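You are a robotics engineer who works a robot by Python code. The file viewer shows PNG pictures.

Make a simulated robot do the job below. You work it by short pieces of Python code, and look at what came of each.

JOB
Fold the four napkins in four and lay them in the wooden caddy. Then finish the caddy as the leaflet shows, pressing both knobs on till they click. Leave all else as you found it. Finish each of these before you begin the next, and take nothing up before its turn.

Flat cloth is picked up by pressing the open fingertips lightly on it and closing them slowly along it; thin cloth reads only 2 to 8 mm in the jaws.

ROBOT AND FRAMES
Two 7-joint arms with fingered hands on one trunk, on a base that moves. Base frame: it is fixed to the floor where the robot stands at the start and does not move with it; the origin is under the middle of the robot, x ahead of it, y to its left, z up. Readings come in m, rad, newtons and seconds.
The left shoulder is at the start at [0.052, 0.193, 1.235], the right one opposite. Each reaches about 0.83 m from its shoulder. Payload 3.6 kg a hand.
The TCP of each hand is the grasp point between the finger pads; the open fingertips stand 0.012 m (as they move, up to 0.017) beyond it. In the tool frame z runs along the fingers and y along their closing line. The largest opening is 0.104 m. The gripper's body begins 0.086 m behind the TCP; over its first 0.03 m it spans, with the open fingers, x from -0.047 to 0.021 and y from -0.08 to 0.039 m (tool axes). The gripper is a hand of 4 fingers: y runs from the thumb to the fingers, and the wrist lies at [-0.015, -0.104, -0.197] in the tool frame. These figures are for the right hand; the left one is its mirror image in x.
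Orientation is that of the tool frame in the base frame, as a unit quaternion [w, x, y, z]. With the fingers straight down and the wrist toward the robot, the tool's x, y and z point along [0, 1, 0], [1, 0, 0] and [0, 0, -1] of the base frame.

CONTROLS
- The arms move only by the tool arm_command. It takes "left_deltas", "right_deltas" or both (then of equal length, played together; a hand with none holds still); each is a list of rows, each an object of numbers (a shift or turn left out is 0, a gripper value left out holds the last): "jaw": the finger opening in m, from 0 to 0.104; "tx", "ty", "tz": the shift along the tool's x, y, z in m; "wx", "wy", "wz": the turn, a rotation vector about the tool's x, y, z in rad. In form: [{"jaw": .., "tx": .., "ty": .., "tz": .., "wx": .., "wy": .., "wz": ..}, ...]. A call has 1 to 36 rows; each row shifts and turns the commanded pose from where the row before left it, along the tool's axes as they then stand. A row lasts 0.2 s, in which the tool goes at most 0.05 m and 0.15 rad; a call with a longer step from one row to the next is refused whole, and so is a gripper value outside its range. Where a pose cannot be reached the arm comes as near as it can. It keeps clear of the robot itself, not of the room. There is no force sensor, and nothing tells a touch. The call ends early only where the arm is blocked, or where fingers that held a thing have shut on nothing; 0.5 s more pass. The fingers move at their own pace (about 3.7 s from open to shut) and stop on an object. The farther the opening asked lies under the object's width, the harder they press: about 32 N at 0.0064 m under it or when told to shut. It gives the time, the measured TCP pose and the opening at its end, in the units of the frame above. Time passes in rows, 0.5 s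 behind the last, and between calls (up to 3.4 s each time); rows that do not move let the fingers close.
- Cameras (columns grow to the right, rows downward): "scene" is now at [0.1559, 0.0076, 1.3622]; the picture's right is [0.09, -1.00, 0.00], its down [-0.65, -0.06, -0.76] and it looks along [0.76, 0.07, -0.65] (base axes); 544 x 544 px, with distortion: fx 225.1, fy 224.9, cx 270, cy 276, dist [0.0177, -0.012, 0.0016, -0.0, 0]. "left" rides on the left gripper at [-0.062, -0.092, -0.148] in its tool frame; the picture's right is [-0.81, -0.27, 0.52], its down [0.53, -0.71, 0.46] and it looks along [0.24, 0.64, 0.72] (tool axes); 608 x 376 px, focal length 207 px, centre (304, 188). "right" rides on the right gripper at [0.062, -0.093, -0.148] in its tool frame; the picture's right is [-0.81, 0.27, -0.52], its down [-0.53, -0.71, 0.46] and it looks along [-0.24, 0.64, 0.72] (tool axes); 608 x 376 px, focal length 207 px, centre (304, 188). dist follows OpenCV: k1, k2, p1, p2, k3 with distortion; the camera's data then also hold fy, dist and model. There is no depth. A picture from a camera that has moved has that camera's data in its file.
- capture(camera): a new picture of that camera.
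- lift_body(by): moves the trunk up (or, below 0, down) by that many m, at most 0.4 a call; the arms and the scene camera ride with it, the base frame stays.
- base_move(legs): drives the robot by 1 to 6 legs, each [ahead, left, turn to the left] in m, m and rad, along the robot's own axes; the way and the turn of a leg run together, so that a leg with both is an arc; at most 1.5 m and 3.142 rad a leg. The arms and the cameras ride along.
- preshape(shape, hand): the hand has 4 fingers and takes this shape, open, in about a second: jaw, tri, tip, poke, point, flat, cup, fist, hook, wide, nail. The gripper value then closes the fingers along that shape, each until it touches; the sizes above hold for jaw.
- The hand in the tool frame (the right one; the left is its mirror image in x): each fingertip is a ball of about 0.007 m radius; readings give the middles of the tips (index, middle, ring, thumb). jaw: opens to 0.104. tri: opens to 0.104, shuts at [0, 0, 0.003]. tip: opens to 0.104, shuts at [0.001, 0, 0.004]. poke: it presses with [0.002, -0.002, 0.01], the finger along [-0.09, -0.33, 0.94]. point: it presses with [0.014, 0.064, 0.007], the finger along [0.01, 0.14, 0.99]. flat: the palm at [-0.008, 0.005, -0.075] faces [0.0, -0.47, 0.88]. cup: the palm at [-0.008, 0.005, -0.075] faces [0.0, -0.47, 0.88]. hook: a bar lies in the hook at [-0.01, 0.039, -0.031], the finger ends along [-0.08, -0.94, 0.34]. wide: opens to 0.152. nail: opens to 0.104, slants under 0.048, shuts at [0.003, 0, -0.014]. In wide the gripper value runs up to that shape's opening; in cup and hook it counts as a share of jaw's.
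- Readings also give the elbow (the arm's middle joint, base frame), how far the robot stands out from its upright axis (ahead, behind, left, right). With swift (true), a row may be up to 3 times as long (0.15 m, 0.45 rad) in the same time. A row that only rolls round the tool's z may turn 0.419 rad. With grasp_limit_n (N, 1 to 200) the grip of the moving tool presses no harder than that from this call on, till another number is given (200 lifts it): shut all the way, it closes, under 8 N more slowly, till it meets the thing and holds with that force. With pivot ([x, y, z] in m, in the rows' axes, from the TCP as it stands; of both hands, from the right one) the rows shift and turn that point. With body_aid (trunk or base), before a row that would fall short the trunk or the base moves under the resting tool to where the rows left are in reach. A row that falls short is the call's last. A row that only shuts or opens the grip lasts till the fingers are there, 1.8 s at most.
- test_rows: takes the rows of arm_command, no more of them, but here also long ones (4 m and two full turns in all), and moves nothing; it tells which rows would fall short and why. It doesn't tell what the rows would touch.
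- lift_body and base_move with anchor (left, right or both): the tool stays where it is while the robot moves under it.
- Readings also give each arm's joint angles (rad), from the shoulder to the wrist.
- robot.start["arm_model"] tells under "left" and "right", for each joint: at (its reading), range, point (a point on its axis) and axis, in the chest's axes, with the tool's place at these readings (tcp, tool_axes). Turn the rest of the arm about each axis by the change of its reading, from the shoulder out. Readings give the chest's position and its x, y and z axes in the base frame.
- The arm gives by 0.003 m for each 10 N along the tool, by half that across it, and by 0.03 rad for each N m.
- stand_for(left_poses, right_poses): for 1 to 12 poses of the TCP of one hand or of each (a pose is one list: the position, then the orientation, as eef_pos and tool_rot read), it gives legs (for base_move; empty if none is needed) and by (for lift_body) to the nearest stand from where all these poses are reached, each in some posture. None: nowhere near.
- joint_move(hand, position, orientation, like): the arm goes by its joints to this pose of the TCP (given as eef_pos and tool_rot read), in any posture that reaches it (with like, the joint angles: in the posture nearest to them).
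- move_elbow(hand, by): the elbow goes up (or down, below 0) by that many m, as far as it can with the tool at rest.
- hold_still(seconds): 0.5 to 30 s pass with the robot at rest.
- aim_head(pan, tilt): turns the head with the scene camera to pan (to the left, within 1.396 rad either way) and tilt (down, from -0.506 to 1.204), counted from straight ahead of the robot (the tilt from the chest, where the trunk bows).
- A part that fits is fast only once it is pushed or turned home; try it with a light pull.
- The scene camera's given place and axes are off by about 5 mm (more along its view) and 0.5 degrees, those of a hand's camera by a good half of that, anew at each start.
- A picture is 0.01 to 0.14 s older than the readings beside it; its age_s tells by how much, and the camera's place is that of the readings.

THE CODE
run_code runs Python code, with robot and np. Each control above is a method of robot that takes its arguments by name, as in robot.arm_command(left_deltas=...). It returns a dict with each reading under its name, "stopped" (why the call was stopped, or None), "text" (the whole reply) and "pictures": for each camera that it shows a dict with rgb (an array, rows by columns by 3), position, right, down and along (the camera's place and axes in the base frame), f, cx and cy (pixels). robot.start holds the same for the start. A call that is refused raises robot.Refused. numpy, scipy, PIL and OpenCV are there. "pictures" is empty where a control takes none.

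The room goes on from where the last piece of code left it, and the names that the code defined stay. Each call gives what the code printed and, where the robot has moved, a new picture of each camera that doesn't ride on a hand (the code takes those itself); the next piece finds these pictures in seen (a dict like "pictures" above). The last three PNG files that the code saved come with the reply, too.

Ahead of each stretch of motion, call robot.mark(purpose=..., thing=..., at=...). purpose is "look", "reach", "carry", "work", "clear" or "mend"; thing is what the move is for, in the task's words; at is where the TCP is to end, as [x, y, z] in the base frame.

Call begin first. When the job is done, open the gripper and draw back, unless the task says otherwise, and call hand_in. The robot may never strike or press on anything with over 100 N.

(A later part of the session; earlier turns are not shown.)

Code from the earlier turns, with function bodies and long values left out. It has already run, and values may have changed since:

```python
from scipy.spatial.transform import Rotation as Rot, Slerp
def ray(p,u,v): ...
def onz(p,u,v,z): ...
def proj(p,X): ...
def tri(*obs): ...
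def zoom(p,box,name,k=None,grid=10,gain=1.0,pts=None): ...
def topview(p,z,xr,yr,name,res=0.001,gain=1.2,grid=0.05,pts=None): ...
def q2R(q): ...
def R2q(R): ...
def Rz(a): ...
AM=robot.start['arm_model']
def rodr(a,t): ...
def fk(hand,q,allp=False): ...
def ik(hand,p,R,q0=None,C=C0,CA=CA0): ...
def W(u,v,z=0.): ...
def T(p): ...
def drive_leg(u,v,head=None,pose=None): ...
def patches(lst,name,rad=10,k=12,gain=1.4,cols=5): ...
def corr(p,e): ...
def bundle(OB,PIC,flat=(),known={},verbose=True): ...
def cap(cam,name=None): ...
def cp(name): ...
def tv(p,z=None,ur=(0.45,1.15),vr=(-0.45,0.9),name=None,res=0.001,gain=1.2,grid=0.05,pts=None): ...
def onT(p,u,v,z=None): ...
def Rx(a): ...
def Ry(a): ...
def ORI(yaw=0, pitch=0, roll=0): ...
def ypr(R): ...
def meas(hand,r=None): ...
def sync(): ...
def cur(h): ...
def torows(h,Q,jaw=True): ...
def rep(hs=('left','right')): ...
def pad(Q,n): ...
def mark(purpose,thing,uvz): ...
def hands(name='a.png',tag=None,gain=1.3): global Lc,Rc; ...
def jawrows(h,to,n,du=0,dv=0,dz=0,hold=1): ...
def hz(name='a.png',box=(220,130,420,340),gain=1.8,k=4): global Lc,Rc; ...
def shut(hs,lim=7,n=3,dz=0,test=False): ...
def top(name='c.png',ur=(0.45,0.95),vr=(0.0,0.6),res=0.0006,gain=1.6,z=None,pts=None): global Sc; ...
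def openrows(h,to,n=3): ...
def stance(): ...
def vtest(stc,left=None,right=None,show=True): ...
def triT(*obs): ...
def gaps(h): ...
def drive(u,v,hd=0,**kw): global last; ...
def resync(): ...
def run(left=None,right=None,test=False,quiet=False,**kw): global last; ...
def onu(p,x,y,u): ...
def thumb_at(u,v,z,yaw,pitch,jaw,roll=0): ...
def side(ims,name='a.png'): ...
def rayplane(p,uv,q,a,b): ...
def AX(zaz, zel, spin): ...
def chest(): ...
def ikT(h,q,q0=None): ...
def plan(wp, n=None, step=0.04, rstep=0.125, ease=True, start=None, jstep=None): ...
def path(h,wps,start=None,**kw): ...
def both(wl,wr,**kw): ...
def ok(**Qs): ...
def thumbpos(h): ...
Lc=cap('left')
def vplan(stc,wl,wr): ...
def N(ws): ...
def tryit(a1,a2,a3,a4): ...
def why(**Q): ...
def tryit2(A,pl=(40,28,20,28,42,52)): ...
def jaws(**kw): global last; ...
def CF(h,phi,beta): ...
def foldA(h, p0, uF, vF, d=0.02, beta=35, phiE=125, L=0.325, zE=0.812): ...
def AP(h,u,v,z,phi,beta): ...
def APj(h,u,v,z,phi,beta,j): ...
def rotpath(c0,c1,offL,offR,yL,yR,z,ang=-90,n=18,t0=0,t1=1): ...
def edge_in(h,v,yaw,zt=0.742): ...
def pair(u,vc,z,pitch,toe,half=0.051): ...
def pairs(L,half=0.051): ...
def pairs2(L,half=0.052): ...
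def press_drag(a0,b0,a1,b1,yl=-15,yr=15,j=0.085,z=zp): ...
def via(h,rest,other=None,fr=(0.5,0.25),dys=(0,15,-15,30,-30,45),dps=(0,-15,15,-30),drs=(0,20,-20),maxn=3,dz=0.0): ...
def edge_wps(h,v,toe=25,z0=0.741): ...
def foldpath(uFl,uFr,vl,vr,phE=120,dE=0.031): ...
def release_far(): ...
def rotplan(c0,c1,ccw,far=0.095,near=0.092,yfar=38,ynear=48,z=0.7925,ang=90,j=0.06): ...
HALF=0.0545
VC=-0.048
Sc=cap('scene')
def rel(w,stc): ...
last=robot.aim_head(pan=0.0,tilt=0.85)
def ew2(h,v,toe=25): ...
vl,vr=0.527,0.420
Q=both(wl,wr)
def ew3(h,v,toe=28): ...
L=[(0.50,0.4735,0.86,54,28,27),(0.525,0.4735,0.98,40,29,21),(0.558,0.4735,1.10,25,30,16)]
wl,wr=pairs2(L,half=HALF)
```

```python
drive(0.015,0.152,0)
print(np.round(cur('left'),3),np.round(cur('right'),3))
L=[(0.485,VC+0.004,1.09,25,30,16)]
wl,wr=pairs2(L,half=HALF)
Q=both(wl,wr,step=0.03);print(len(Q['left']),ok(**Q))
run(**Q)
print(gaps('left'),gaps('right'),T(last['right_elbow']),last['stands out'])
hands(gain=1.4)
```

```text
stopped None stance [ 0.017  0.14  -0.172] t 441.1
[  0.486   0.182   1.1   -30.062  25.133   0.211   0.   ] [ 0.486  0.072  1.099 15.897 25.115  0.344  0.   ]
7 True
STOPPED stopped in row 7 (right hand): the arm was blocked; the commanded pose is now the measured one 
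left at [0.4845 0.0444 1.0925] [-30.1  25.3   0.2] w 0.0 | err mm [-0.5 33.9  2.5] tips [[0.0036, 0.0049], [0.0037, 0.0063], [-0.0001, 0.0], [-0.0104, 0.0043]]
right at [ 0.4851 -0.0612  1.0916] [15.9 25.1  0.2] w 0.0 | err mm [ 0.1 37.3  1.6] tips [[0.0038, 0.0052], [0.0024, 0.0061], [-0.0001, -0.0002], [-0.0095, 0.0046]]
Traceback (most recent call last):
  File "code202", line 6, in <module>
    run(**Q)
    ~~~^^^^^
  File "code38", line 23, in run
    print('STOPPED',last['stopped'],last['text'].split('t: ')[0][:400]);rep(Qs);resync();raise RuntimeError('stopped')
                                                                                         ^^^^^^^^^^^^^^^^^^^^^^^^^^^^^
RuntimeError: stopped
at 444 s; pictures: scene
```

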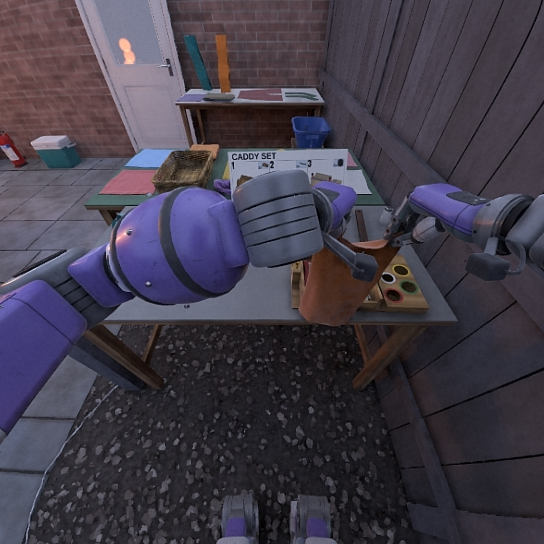

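```python
print(last['text'][:1500])
print(T(last['right_elbow']),last['stands out'],stance())
print(np.round(cur('left'),3),np.round(cur('right'),3))
hands(gain=1.4)
```

```text
t: 443.8
left_eef_pos: [0.4667, 0.1374, 1.0925]
left_tool_rot: [0.177, 0.794, 0.568, 0.129]
left_width: 0.0
left_shape: jaw
left_fingertips: [[-0.0076, 0.0036, 0.0049], [0.0109, 0.0037, 0.0063], [0.0278, -0.0001, 0.0], [-0.0013, -0.0104, 0.0043]]
left_joint angles: [1.504, 0.344, -1.168, 2.196, 0.374, -1.468, 1.012]
left_elbow: [0.262, 0.471, 1.112]
right_eef_pos: [0.4878, 0.034, 1.0916]
right_tool_rot: [0.112, 0.509, 0.833, 0.186]
right_width: 0.0
right_shape: jaw
right_fingertips: [[0.0073, 0.0038, 0.0052], [-0.0118, 0.0024, 0.0061], [-0.0282, -0.0001, -0.0002], [0.0002, -0.0095, 0.0046]]
right_joint angles: [0.887, 1.246, -0.424, 2.45, 0.716, -1.044, 0.838]
right_elbow: [0.21, -0.31, 1.149]
left joints allow a turn about the tool's z of: [4.014, -0.698]
right joints allow a turn about the tool's z of: [0.349, -4.014]
trunk travel left (down, up): [-0.461, 0.076]
robot x, y, heading: [-0.0105, 0.1407, 0.192]
stands out: [0.5, 0.26, 0.34, 0.56]
chest position: [0.0227, 0.1472, 1.2402]
chest axes: [[0.9111, 0.1791, -0.3712], [-0.1931, 0.9812, -0.0006], [0.3642, 0.0722, 0.9285]]
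head pan, tilt: [0.0, 0.852]
stopped in row 7 (right hand): the arm was blocked; the commanded pose is now the measured one
[ 0.14595238 -0.34481575  1.149     ] [0.5, 0.26, 0.34, 0.56] [ 0.01696195  0.14006796 -0.17188734]
[  0.484   0.044   1.092 -30.069  25.289   0.239   0.   ] [ 0.485 -0.061  1.092 15.935 25.078  0.174  0.   ]
at 445 s; pictures: a.png
```

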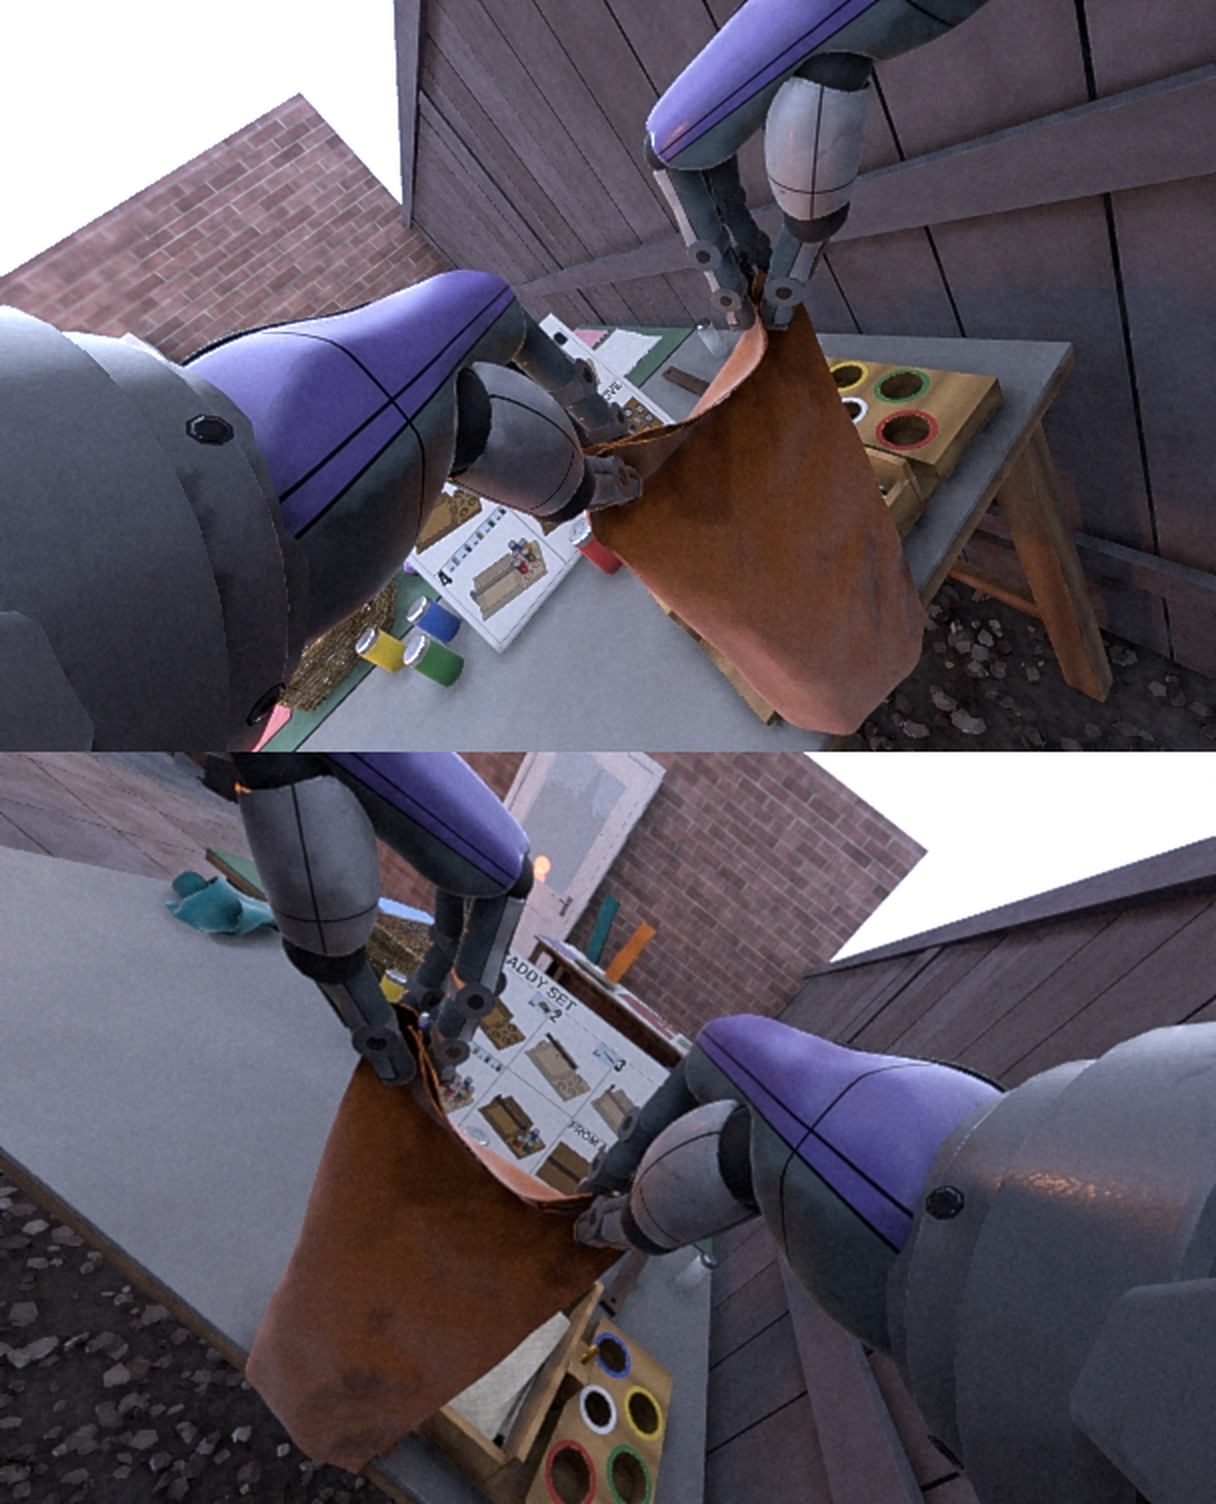

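```python
mark('mend','orange napkin',cur('right'))
last=robot.move_elbow(hand='right',by=-0.15)
print(last['stopped'],T(last['right_elbow']),last['stands out'],last['right_joint angles'])
print(gaps('left'),gaps('right'));rep(['left','right'])
```

```text
None [ 0.14693343 -0.34500952  1.148     ] [0.5, 0.26, 0.34, 0.56] [0.887, 1.244, -0.426, 2.45, 0.716, -1.045, 0.838]
[0.014  0.0141 0.0103] [0.0133 0.0119 0.0094]
left at [0.4849 0.0449 1.0923] [-30.   25.2   0.1] w 0.0 | err mm [ 0.4  0.5 -0.2] tips [[0.0036, 0.0049], [0.0037, 0.0063], [-0.0001, 0.0], [-0.0104, 0.0043]]
right at [ 0.4853 -0.0608  1.0916] [15.9 25.1  0.2] w 0.0 | err mm [0.2 0.4 0. ] tips [[0.0038, 0.0052], [0.0024, 0.0061], [-0.0001, -0.0002], [-0.0095, 0.0046]]
at 446 s; pictures: scene
```

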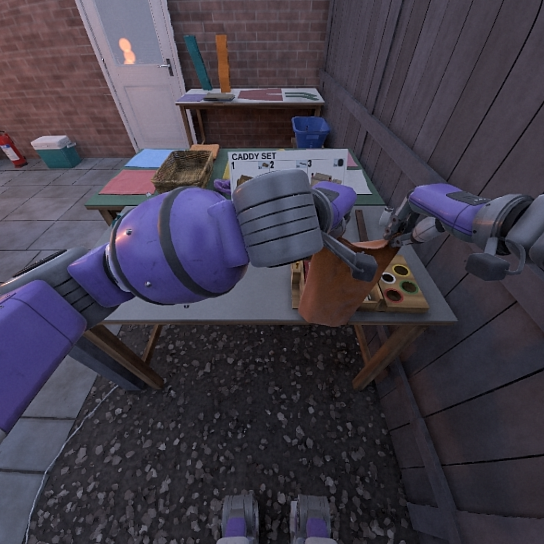

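```python
def selfmo(h,pose,q0=None,n=30,ds=0.1):
    C,CA=chest();p=W(*pose[:3]);R=ORI(*pose[3:6])
    pc=CA.T@(p-C) if np.allclose(CA[:,0],last['chest axes'][0]) else CA@(p-C)
    Rc_=CA.T@R if np.allclose(CA[:,0],last['chest axes'][0]) else CA@R
    M=CA if np.allclose(CA[:,0],last['chest axes'][0]) else CA.T
    def res(q):
        a,b=fk(h,q);return np.r_[a-pc,0.2*Rot.from_matrix(b@Rc_.T).as_rotvec()]
    def jac(q): return np.array([(res(q+1e-5*e)-res(q))/1e-5 for e in np.eye(7)]).T
    q=np.array(last[h+'_joint angles'] if q0 is None else q0,float)
    for _ in range(40): q-=np.clip(np.linalg.pinv(jac(q))@res(q),-0.2,0.2)
    out=[]
    for sg in(-1,1):
        x=q.copy();prev=None;o=[]
        for i in range(n):
            nv=np.linalg.svd(jac(x))[2][-1]
            if prev is None: nv=nv*sg*np.sign(nv[1])
            elif nv@prev<0: nv=-nv
            prev=nv;x=x+ds*nv
            for _ in range(3): x-=np.linalg.pinv(jac(x))@res(x)
            o.append(x.copy())
        out=out+[q]+o if sg==1 else o[::-1]
    rg=np.array(AM[h]['range'])
    return [(x,T(M@fk(h,x,True)[2][3]+C),float(np.min(np.minimum(x-rg[:,0],rg[:,1]-x)))) for x in out]
for x,e,m in selfmo('right',cur('right'),n=14,ds=0.2): print(x.round(2),e.round(3),round(m,2))
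```

```text
[ 0.96 -0.36  0.52  2.45  0.18 -2.   -0.69] [0.255 0.043 0.999] 0.01
[ 0.91 -0.26  0.46  2.45  0.26 -1.97 -0.56] [0.246 0.015 0.983] 0.03
[ 0.86 -0.16  0.39  2.45  0.34 -1.94 -0.44] [ 0.237 -0.015  0.971] 0.06
[ 0.82 -0.05  0.34  2.45  0.42 -1.89 -0.32] [ 0.227 -0.048  0.962] 0.06
[ 0.78  0.07  0.28  2.45  0.48 -1.84 -0.2 ] [ 0.217 -0.082  0.958] 0.06
[ 0.75  0.19  0.23  2.45  0.55 -1.77 -0.08] [ 0.207 -0.117  0.959] 0.06
[ 0.73  0.31  0.18  2.45  0.6  -1.7   0.04] [ 0.197 -0.153  0.965] 0.06
[ 0.71  0.44  0.12  2.45  0.65 -1.62  0.15] [ 0.187 -0.188  0.976] 0.06
[ 0.69  0.56  0.07  2.45  0.68 -1.53  0.26] [ 0.178 -0.222  0.992] 0.06
[ 0.69  0.69  0.02  2.45  0.71 -1.44  0.36] [ 0.169 -0.253  1.013] 0.06
[ 0.69  0.82 -0.05  2.45  0.73 -1.35  0.47] [ 0.162 -0.281  1.039] 0.06
[ 0.7   0.95 -0.12  2.45  0.74 -1.26  0.57] [ 0.156 -0.304  1.067] 0.06
[ 0.74  1.06 -0.2   2.45  0.74 -1.18  0.67] [ 0.151 -0.323  1.097] 0.06
[ 0.8   1.17 -0.3   2.45  0.73 -1.1   0.76] [ 0.148 -0.336  1.125] 0.06
[ 0.89  1.25 -0.42  2.45  0.72 -1.04  0.84] [ 0.146 -0.345  1.149] 0.06
[ 0.99  1.31 -0.56  2.45  0.7  -1.    0.9 ] [ 0.145 -0.35   1.168] 0.06
[ 1.11  1.35 -0.7   2.45  0.69 -0.96  0.95] [ 0.145 -0.353  1.183] 0.06
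[ 1.24  1.37 -0.84  2.45  0.68 -0.94  0.99] [ 0.145 -0.354  1.194] 0.06
[ 1.37  1.39 -0.98  2.45  0.67 -0.92  1.02] [ 0.145 -0.356  1.203] 0.06
[ 1.51  1.41 -1.13  2.45  0.66 -0.9   1.05] [ 0.145 -0.356  1.211] 0.06
[ 1.64  1.41 -1.27  2.45  0.65 -0.89  1.07] [ 0.145 -0.357  1.218] 0.06
[ 1.78  1.42 -1.42  2.45  0.64 -0.87  1.1 ] [ 0.145 -0.357  1.224] 0.06
[ 1.91  1.42 -1.56  2.45  0.63 -0.86  1.12] [ 0.145 -0.357  1.23 ] 0.06
[ 2.05  1.42 -1.7   2.45  0.62 -0.85  1.14] [ 0.145 -0.357  1.237] 0.06
[ 2.19  1.41 -1.85  2.45  0.61 -0.83  1.17] [ 0.145 -0.357  1.243] 0.06
[ 2.32  1.41 -1.99  2.45  0.6  -0.82  1.2 ] [ 0.146 -0.356  1.25 ] 0.06
[ 2.45  1.39 -2.13  2.45  0.58 -0.8   1.23] [ 0.146 -0.356  1.257] 0.06
[ 2.58  1.38 -2.28  2.45  0.56 -0.79  1.27] [ 0.147 -0.355  1.266] 0.06
[ 2.71  1.35 -2.42  2.45  0.54 -0.77  1.31] [ 0.147 -0.353  1.277] 0.06
at 446 s; pictures: none, as the robot has not moved
```

```python
print(last['text']);print(last.keys())
```

```text
t: 446.3
left_eef_pos: [0.467, 0.138, 1.0923]
left_tool_rot: [0.177, 0.794, 0.568, 0.128]
left_width: 0.0
left_shape: jaw
left_fingertips: [[-0.0076, 0.0036, 0.0049], [0.0109, 0.0037, 0.0063], [0.0278, -0.0001, 0.0], [-0.0013, -0.0104, 0.0043]]
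left_joint angles: [1.504, 0.346, -1.168, 2.196, 0.375, -1.468, 1.012]
left_elbow: [0.261, 0.472, 1.112]
right_eef_pos: [0.4879, 0.0344, 1.0916]
right_tool_rot: [0.112, 0.509, 0.833, 0.186]
right_width: 0.0
right_shape: jaw
right_fingertips: [[0.0073, 0.0038, 0.0052], [-0.0118, 0.0024, 0.0061], [-0.0282, -0.0001, -0.0002], [0.0002, -0.0095, 0.0046]]
right_joint angles: [0.887, 1.244, -0.426, 2.45, 0.716, -1.045, 0.838]
right_elbow: [0.211, -0.31, 1.148]
trunk travel left (down, up): [-0.461, 0.076]
robot x, y, heading: [-0.0104, 0.1408, 0.192]
stands out: [0.5, 0.26, 0.34, 0.56]
chest position: [0.0229, 0.1471, 1.2402]
chest axes: [[0.911, 0.1794, -0.3714], [-0.1934, 0.9811, -0.0004], [0.3643, 0.0722, 0.9285]]
head pan, tilt: [0.0, 0.852]
dict_keys(['stopped', 'text', 't', 'left_eef_pos', 'left_tool_rot', 'left_width', 'left_shape', 'left_fingertips', 'left_joint angles', 'left_elbow', 'right_eef_pos', 'right_tool_rot', 'right_width', 'right_shape', 'right_fingertips', 'right_joint angles', 'right_elbow', 'trunk travel left (down, up)', 'robot x, y, heading', 'stands out', 'chest position', 'chest axes', 'head pan, tilt', 'pictures'])
at 446 s; pictures: none, as the robot has not moved
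```

```python
L=[(0.515,-0.008,1.092,22,30,16)]
wl,wr=pairs2(L,half=HALF)
mark('carry','orange napkin',(0.58,-0.10,0.87))
run(**both(wl,wr,step=0.02))
print(T(last['right_elbow']),last['stands out'],last['right_joint angles'])
last=robot.move_elbow(hand='right',by=-0.14)
print(last['stopped'],T(last['right_elbow']),last['stands out'],last['right_joint angles'])
```

```text
t 447.3
left at [0.5153 0.0459 1.0921] [-30.   21.8  -0.2] w 0.0 | err mm [ 0.3 -0.6  0.1] tips [[0.0036, 0.0049], [0.0037, 0.0058], [-0.0001, 0.0], [-0.0104, 0.0043]]
right at [ 0.5151 -0.0616  1.0911] [15.9 22.1  0.4] w 0.0 | err mm [ 0.1  0.9 -0.9] tips [[0.0038, 0.0052], [0.0024, 0.0061], [-0.0001, -0.0002], [-0.0095, 0.0046]]
[ 0.17866563 -0.32885193  1.131     ] [0.54, 0.26, 0.34, 0.54] [1.03, 1.124, -0.496, 2.318, 0.798, -1.131, 0.709]
None [ 0.21247873 -0.19894168  0.995     ] [0.54, 0.26, 0.34, 0.41] [0.817, 0.482, 0.033, 2.318, 0.653, -1.611, 0.171]
at 449 s; pictures: scene
```

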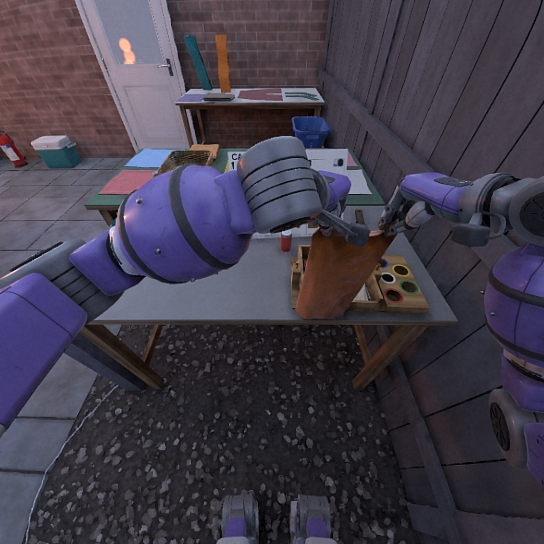

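```python
L=[(0.512,VC+0.001,1.095,22,30,15)]
wl,wr=pairs2(L,half=HALF)
run(**both(wl,wr,step=0.015))
print(T(last['right_elbow']),last['stands out'],last['right_joint angles'])
hands(gain=1.4);top(ur=(0.4,0.85),vr=(-0.3,0.2),z=0.815)
```

```text
t 451.1
left at [0.512  0.0074 1.0947] [-30.   21.8  -0.2] w 0.0 | err mm [ 0.  -0.1 -0.3] tips [[0.0036, 0.0049], [0.0037, 0.0058], [-0.0001, 0.0], [-0.0104, 0.0043]]
right at [ 0.5123 -0.1017  1.0943] [15.1 21.9  0.1] w 0.0 | err mm [ 0.3 -0.2 -0.7] tips [[0.0038, 0.0052], [0.0024, 0.0061], [-0.0001, -0.0002], [-0.0095, 0.0046]]
[ 0.19859915 -0.21760601  0.999     ] [0.53, 0.26, 0.3, 0.43] [0.775, 0.539, 0.148, 2.29, 0.747, -1.588, 0.119]
at 452 s; pictures: scene, a.png, c.png
```

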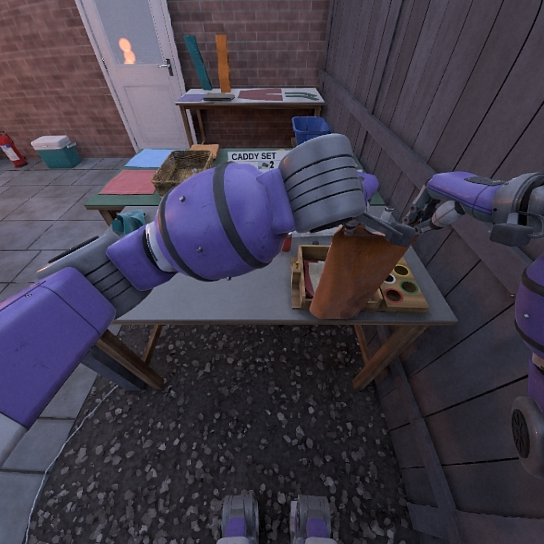

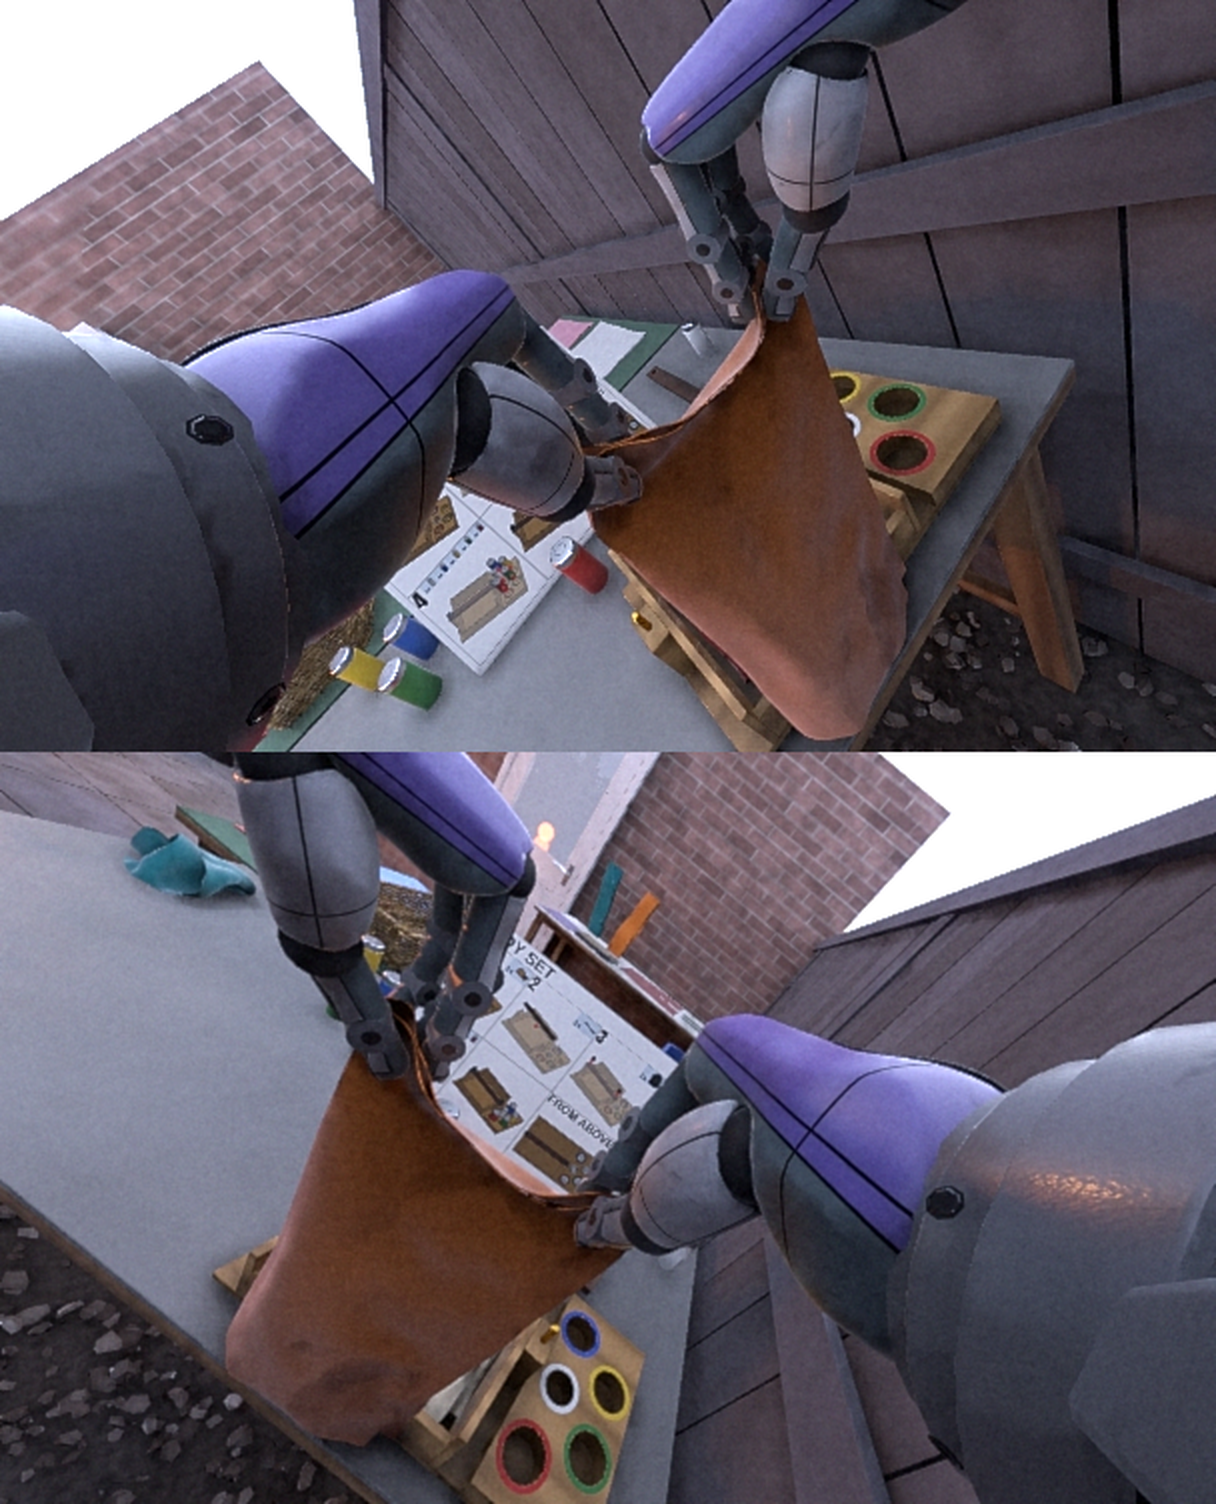

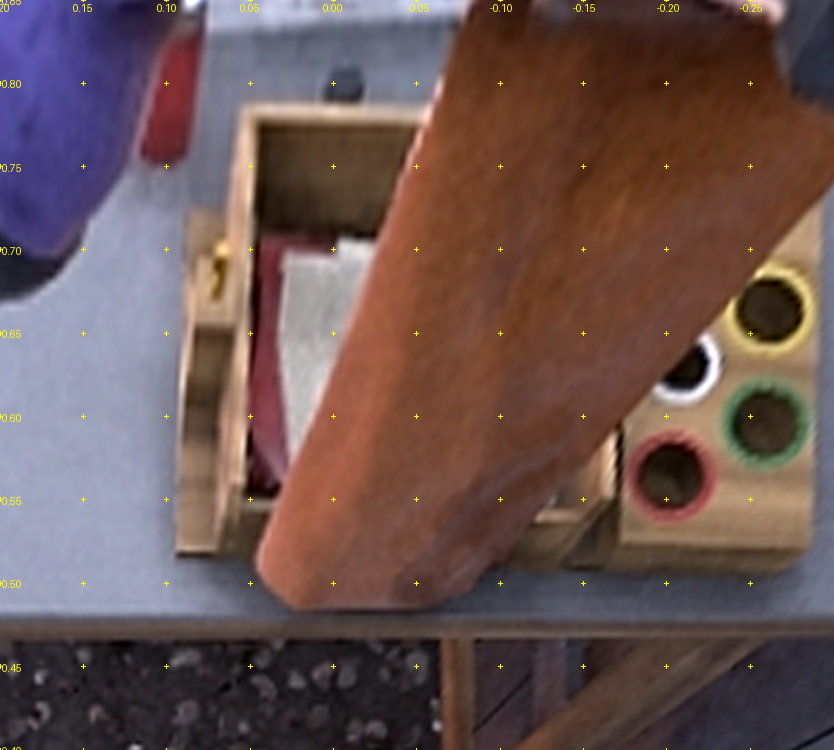

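```python
L=[(0.585,VC,1.03,28,29,15),(0.675,VC,0.992,35,27,15)]
wl,wr=pairs2(L,half=HALF)
Q=both(wl,wr,step=0.022);print(len(Q['left']),ok(**Q))
run(**Q)
print(T(last['right_elbow']),last['stands out'],last['right_joint angles'])
hands(gain=1.4);top(ur=(0.4,0.85),vr=(-0.3,0.2),z=0.825)
```

```text
11 True
t 454.7
left at [0.6747 0.0061 0.9908] [-27.   34.8   0.3] w 0.0 | err mm [-0.3 -0.4 -1.2] tips [[0.0036, 0.0049], [0.0024, 0.0056], [-0.0001, 0.0], [-0.0104, 0.0043]]
right at [ 0.6752 -0.1012  0.9912] [15.2 34.9  0. ] w 0.0 | err mm [ 0.2  1.3 -0.8] tips [[0.0038, 0.0052], [0.0024, 0.0061], [-0.0001, -0.0002], [-0.0095, 0.0046]]
[ 0.2208229  -0.16185563  0.98      ] [0.69, 0.26, 0.28, 0.38] [0.822, 0.354, 0.005, 1.627, 0.681, -0.846, -0.295]
at 455 s; pictures: scene, a.png, c.png
```

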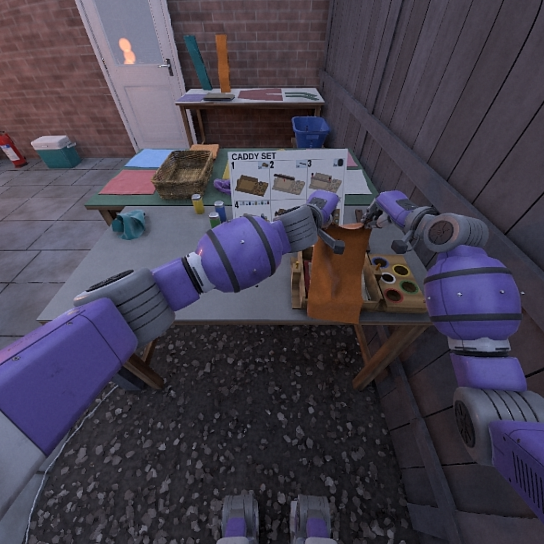

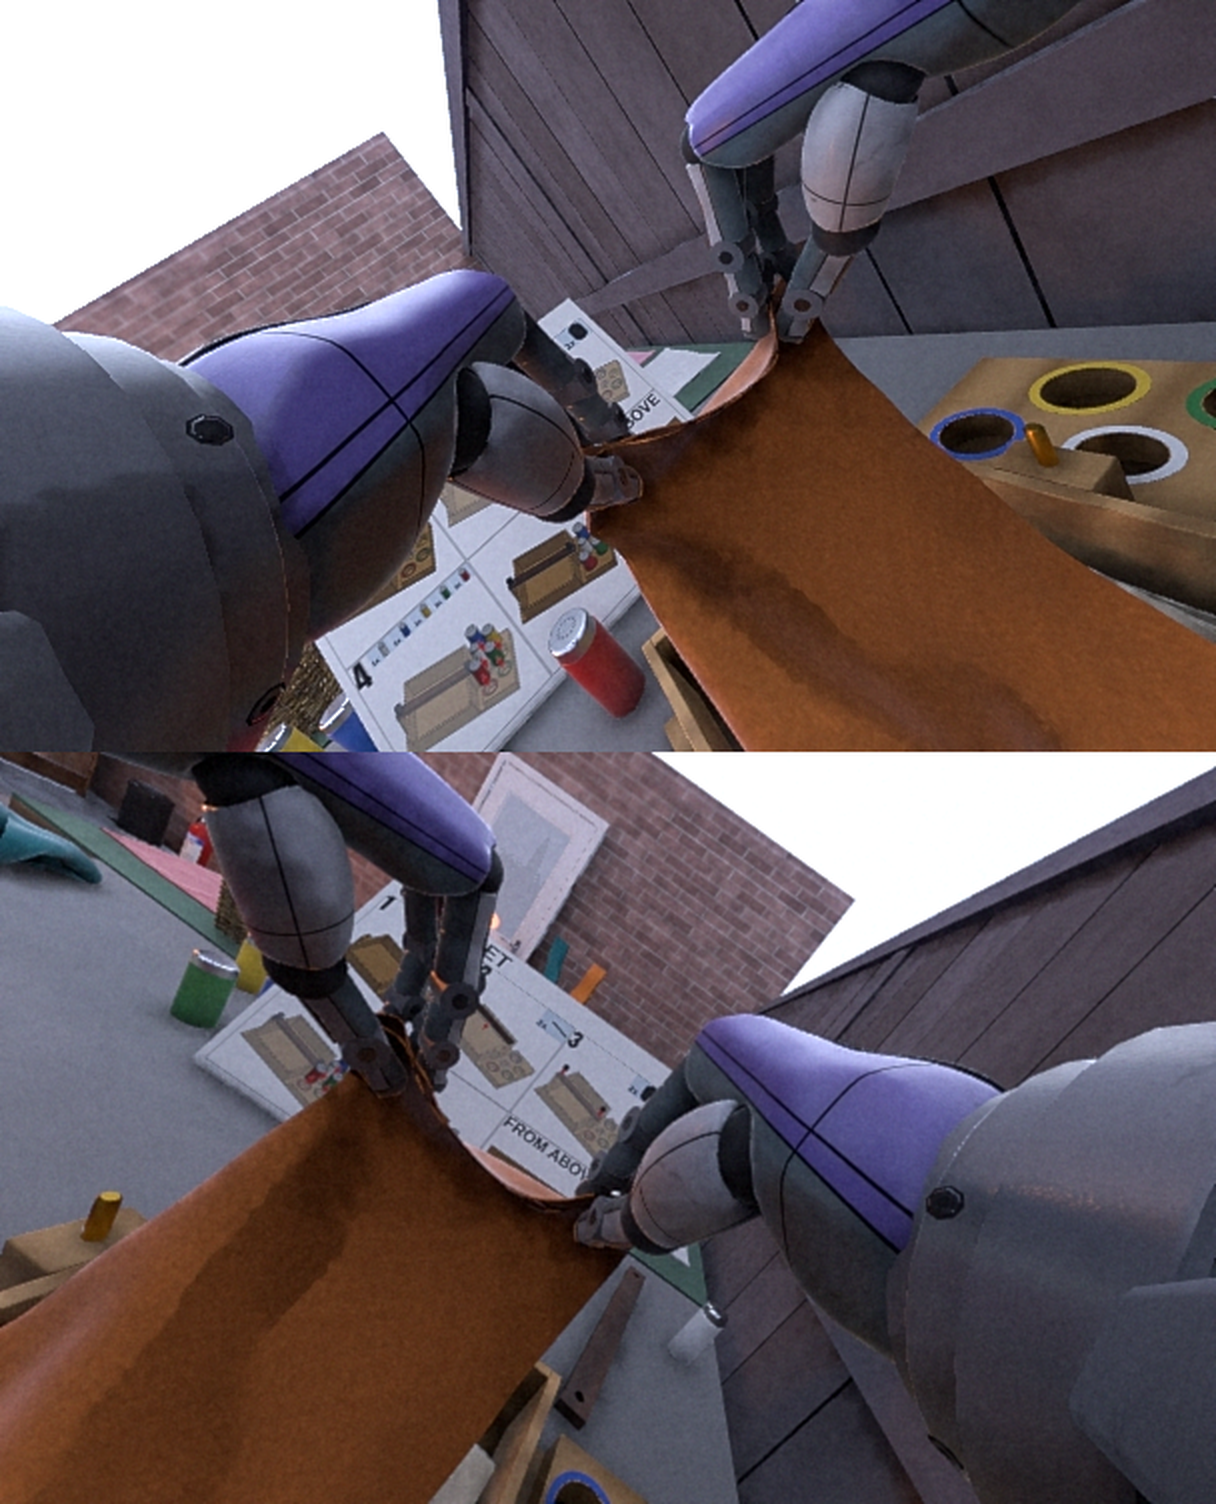

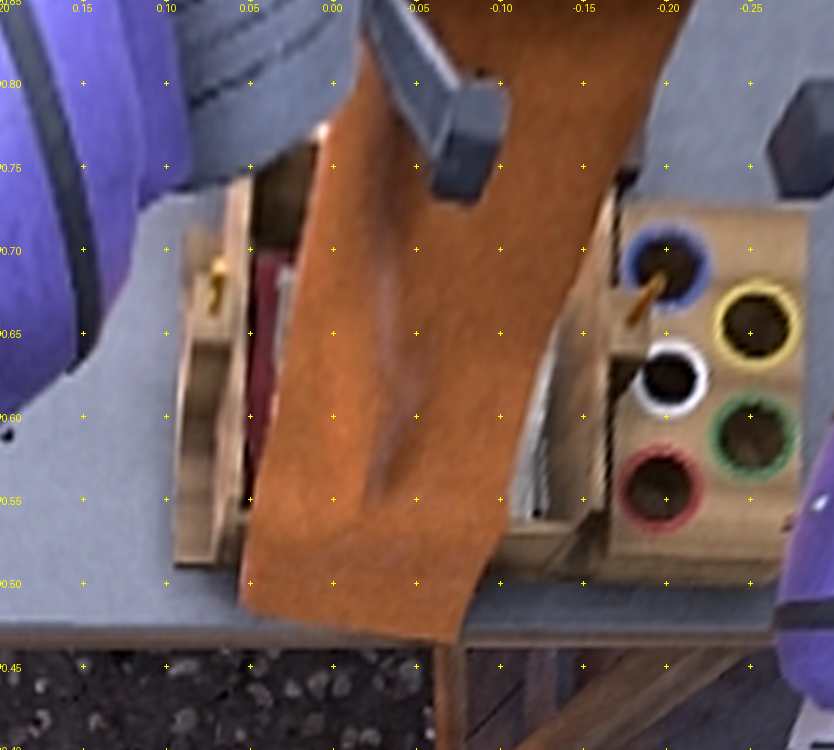

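```python
L=[(0.738,VC-0.014,0.996,40,27,15)]
wl,wr=pairs2(L,half=HALF)
Q=both(wl,wr,step=0.014);print(len(Q['left']),ok(**Q))
run(**Q)
print(T(last['right_elbow']),last['stands out'],last['right_joint angles'])
hands(gain=1.4);top(ur=(0.4,0.85),vr=(-0.3,0.2),z=0.825)
```

```text
6 True
t 456.5
left at [ 0.7377 -0.0077  0.9952] [-27.   39.7   0. ] w 0.0 | err mm [-0.3 -0.2 -0.8] tips [[0.0036, 0.0049], [0.0032, 0.0048], [-0.0001, 0.0], [-0.0104, 0.0043]]
right at [ 0.7385 -0.1157  0.9946] [14.9 40.2  0.3] w 0.0 | err mm [ 0.5  0.8 -1.4] tips [[0.0038, 0.0052], [0.0024, 0.0061], [-0.0001, -0.0002], [-0.0095, 0.0046]]
[ 0.26200248 -0.15979582  1.009     ] [0.75, 0.26, 0.26, 0.4] [0.995, 0.353, -0.049, 1.292, 0.871, -0.641, -0.517]
at 457 s; pictures: scene, a.png, c.png
```

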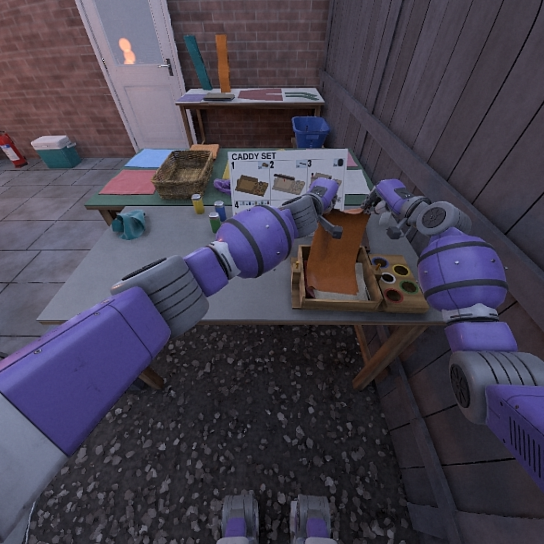

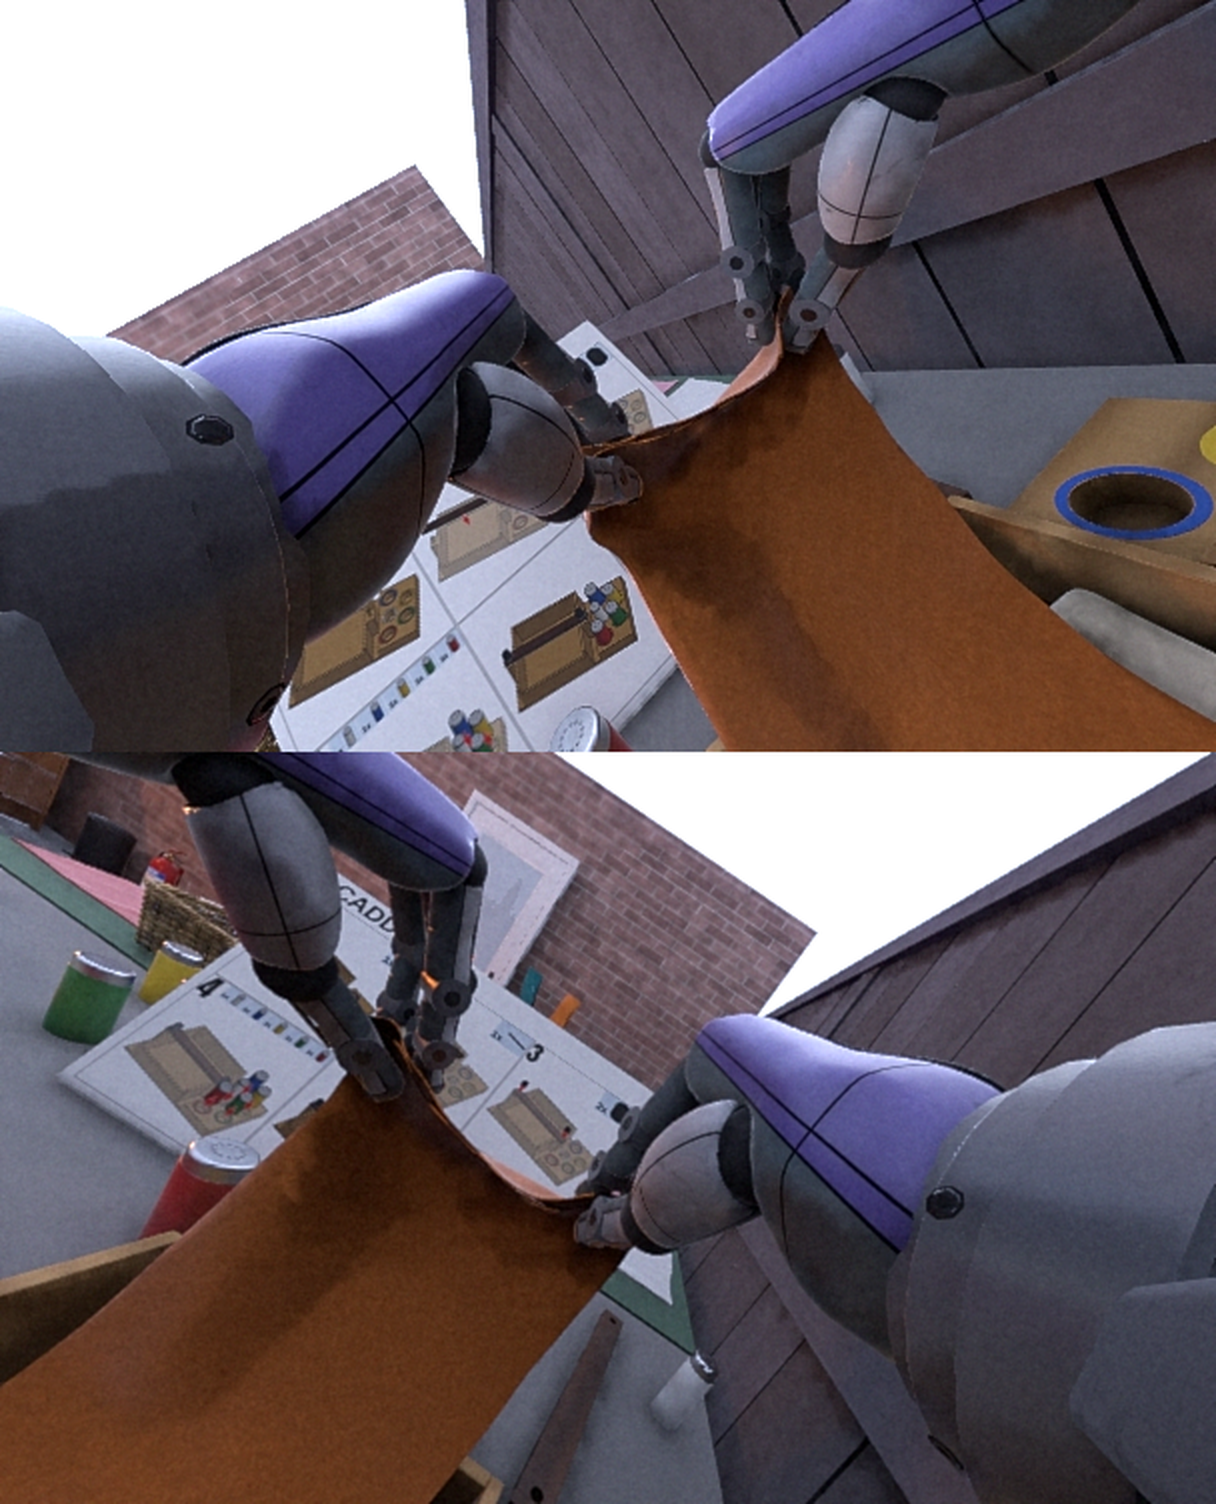

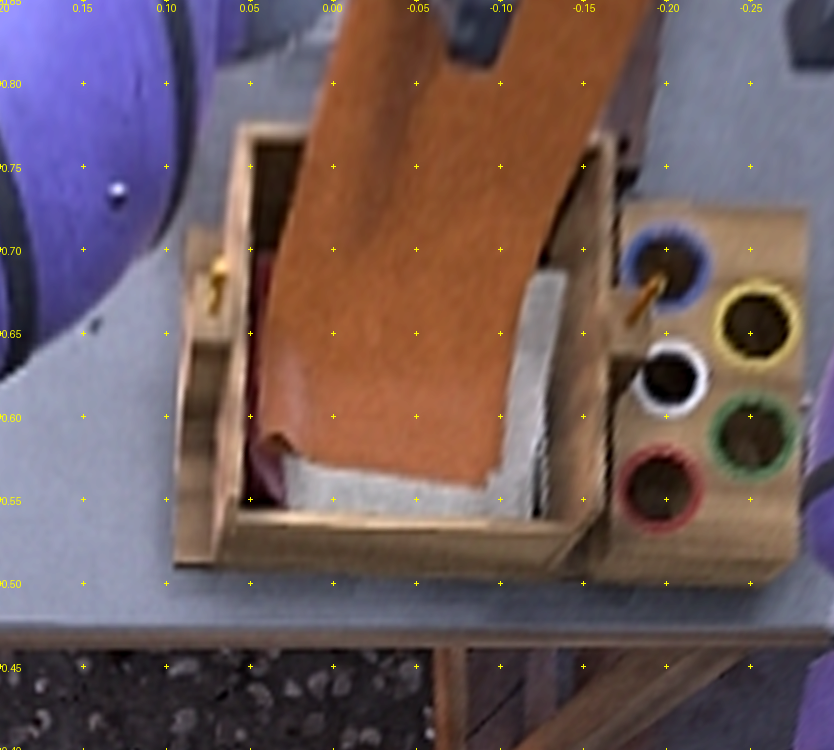

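```python
def Spx(u,v,z,p=None): return proj(Sc if p is None else p,[W(u,v,z)])[0]
s1=Spx(0.688,-0.136,0.825);print(s1,triT((Sc,*s1),(Lc,536,296)))
zoom(Sc,(290,255,385,315),'a.png',gain=1.4)
zoom(Lc,(460,220,608,376),'b.png',gain=1.5)
```

```text
[360.07165775 262.27725528] (array([ 0.6929, -0.1382,  0.8196]), [0.0007, 0.0007])
at 457 s; pictures: a.png, b.png
```

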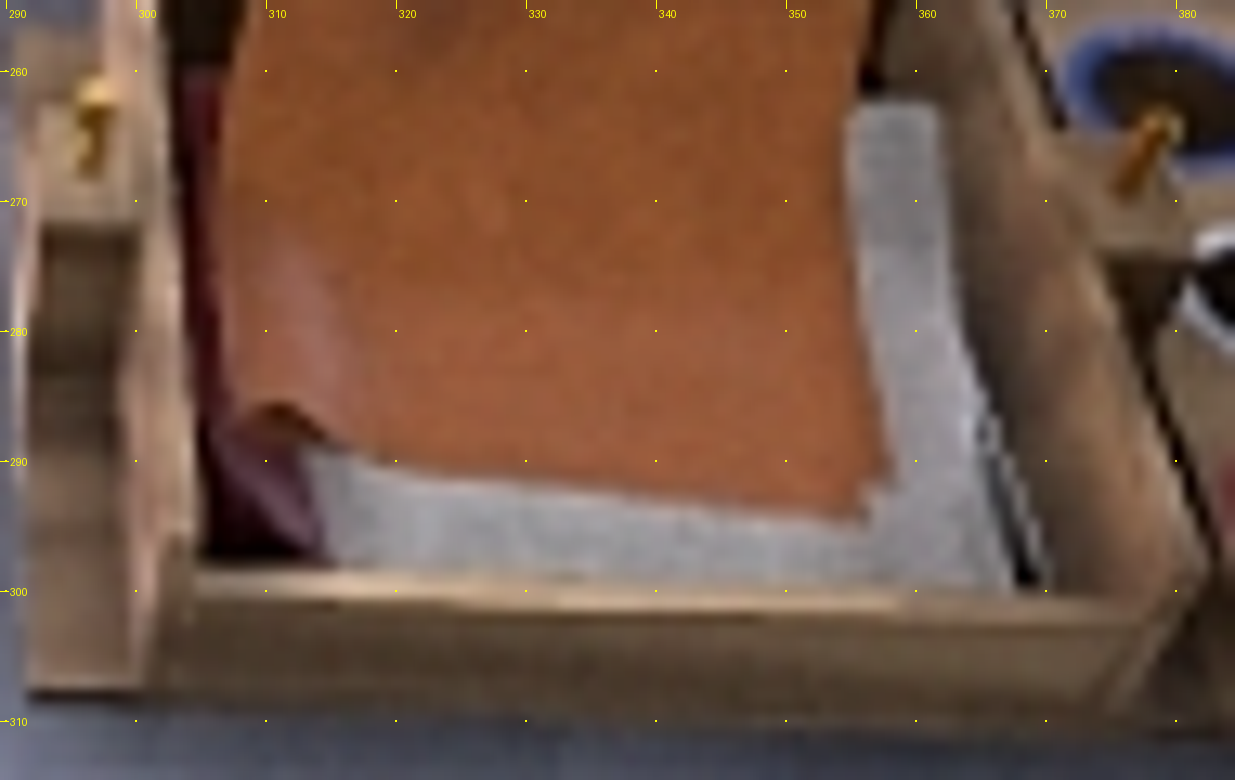

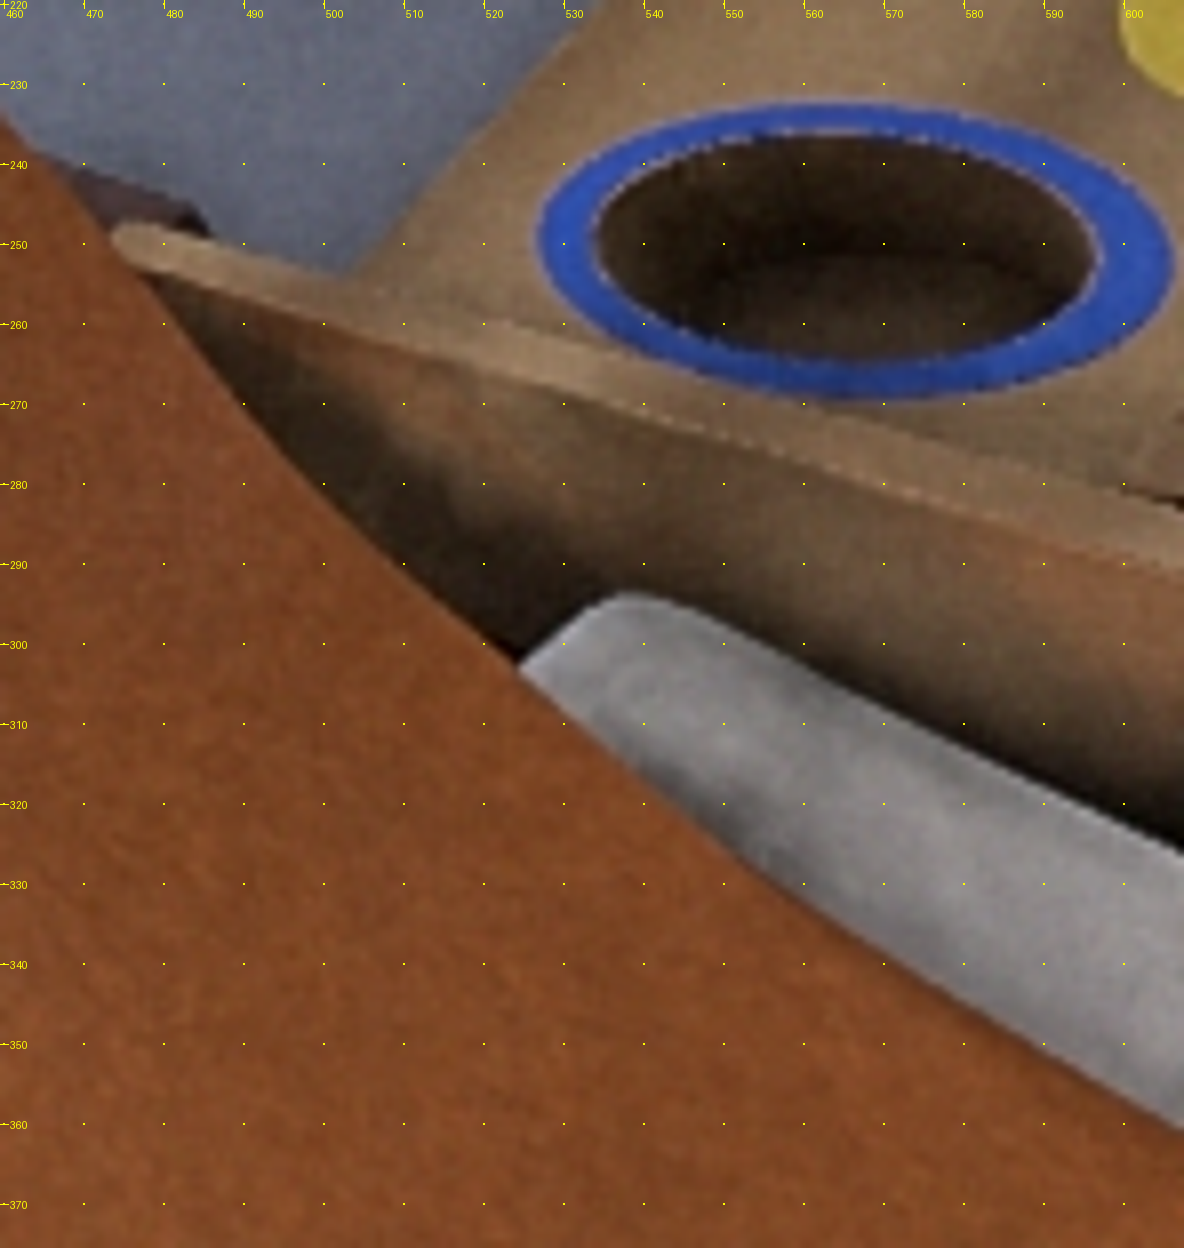

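```python
L=[(0.722,-0.05,0.962,38,27,15),(0.674,-0.042,0.913,42,27,15),(0.624,-0.036,0.864,46,27,15),(0.612,-0.035,0.857,47,27,14)]
wl,wr=pairs2(L,half=HALF)
for k,f in enumerate((0.3,0.7,1,1)): wl[k][0]+=0.005*f; wr[k][0]-=0.005*f
Q=both(wl,wr,step=0.018);print(len(Q['left']),ok(**Q))
mark('work','orange napkin',wr[-1])
run(**Q)
print(T(last['right_elbow']),last['stands out'],last['right_joint angles'])
hands(gain=1.4);top(ur=(0.4,0.85),vr=(-0.3,0.2),z=0.825)
```

```text
13 True
t 459.9
left at [0.6166 0.0199 0.8566] [-26.8  46.7  -0.2] w 0.0 | err mm [-0.4  0.4 -0.4] tips [[0.0036, 0.0049], [0.0032, 0.0048], [-0.0001, 0.0], [-0.0104, 0.0043]]
right at [ 0.6076 -0.0882  0.8561] [13.8 46.8  0.8] w 0.0 | err mm [ 0.6  1.3 -0.9] tips [[0.0038, 0.0052], [0.0018, 0.0043], [-0.0001, -0.0002], [-0.0095, 0.0046]]
[ 0.11593631 -0.17681565  0.948     ] [0.62, 0.26, 0.26, 0.4] [0.442, 0.422, -0.14, 1.541, 1.428, -0.159, -1.002]
at 460 s; pictures: scene, a.png, c.png
```

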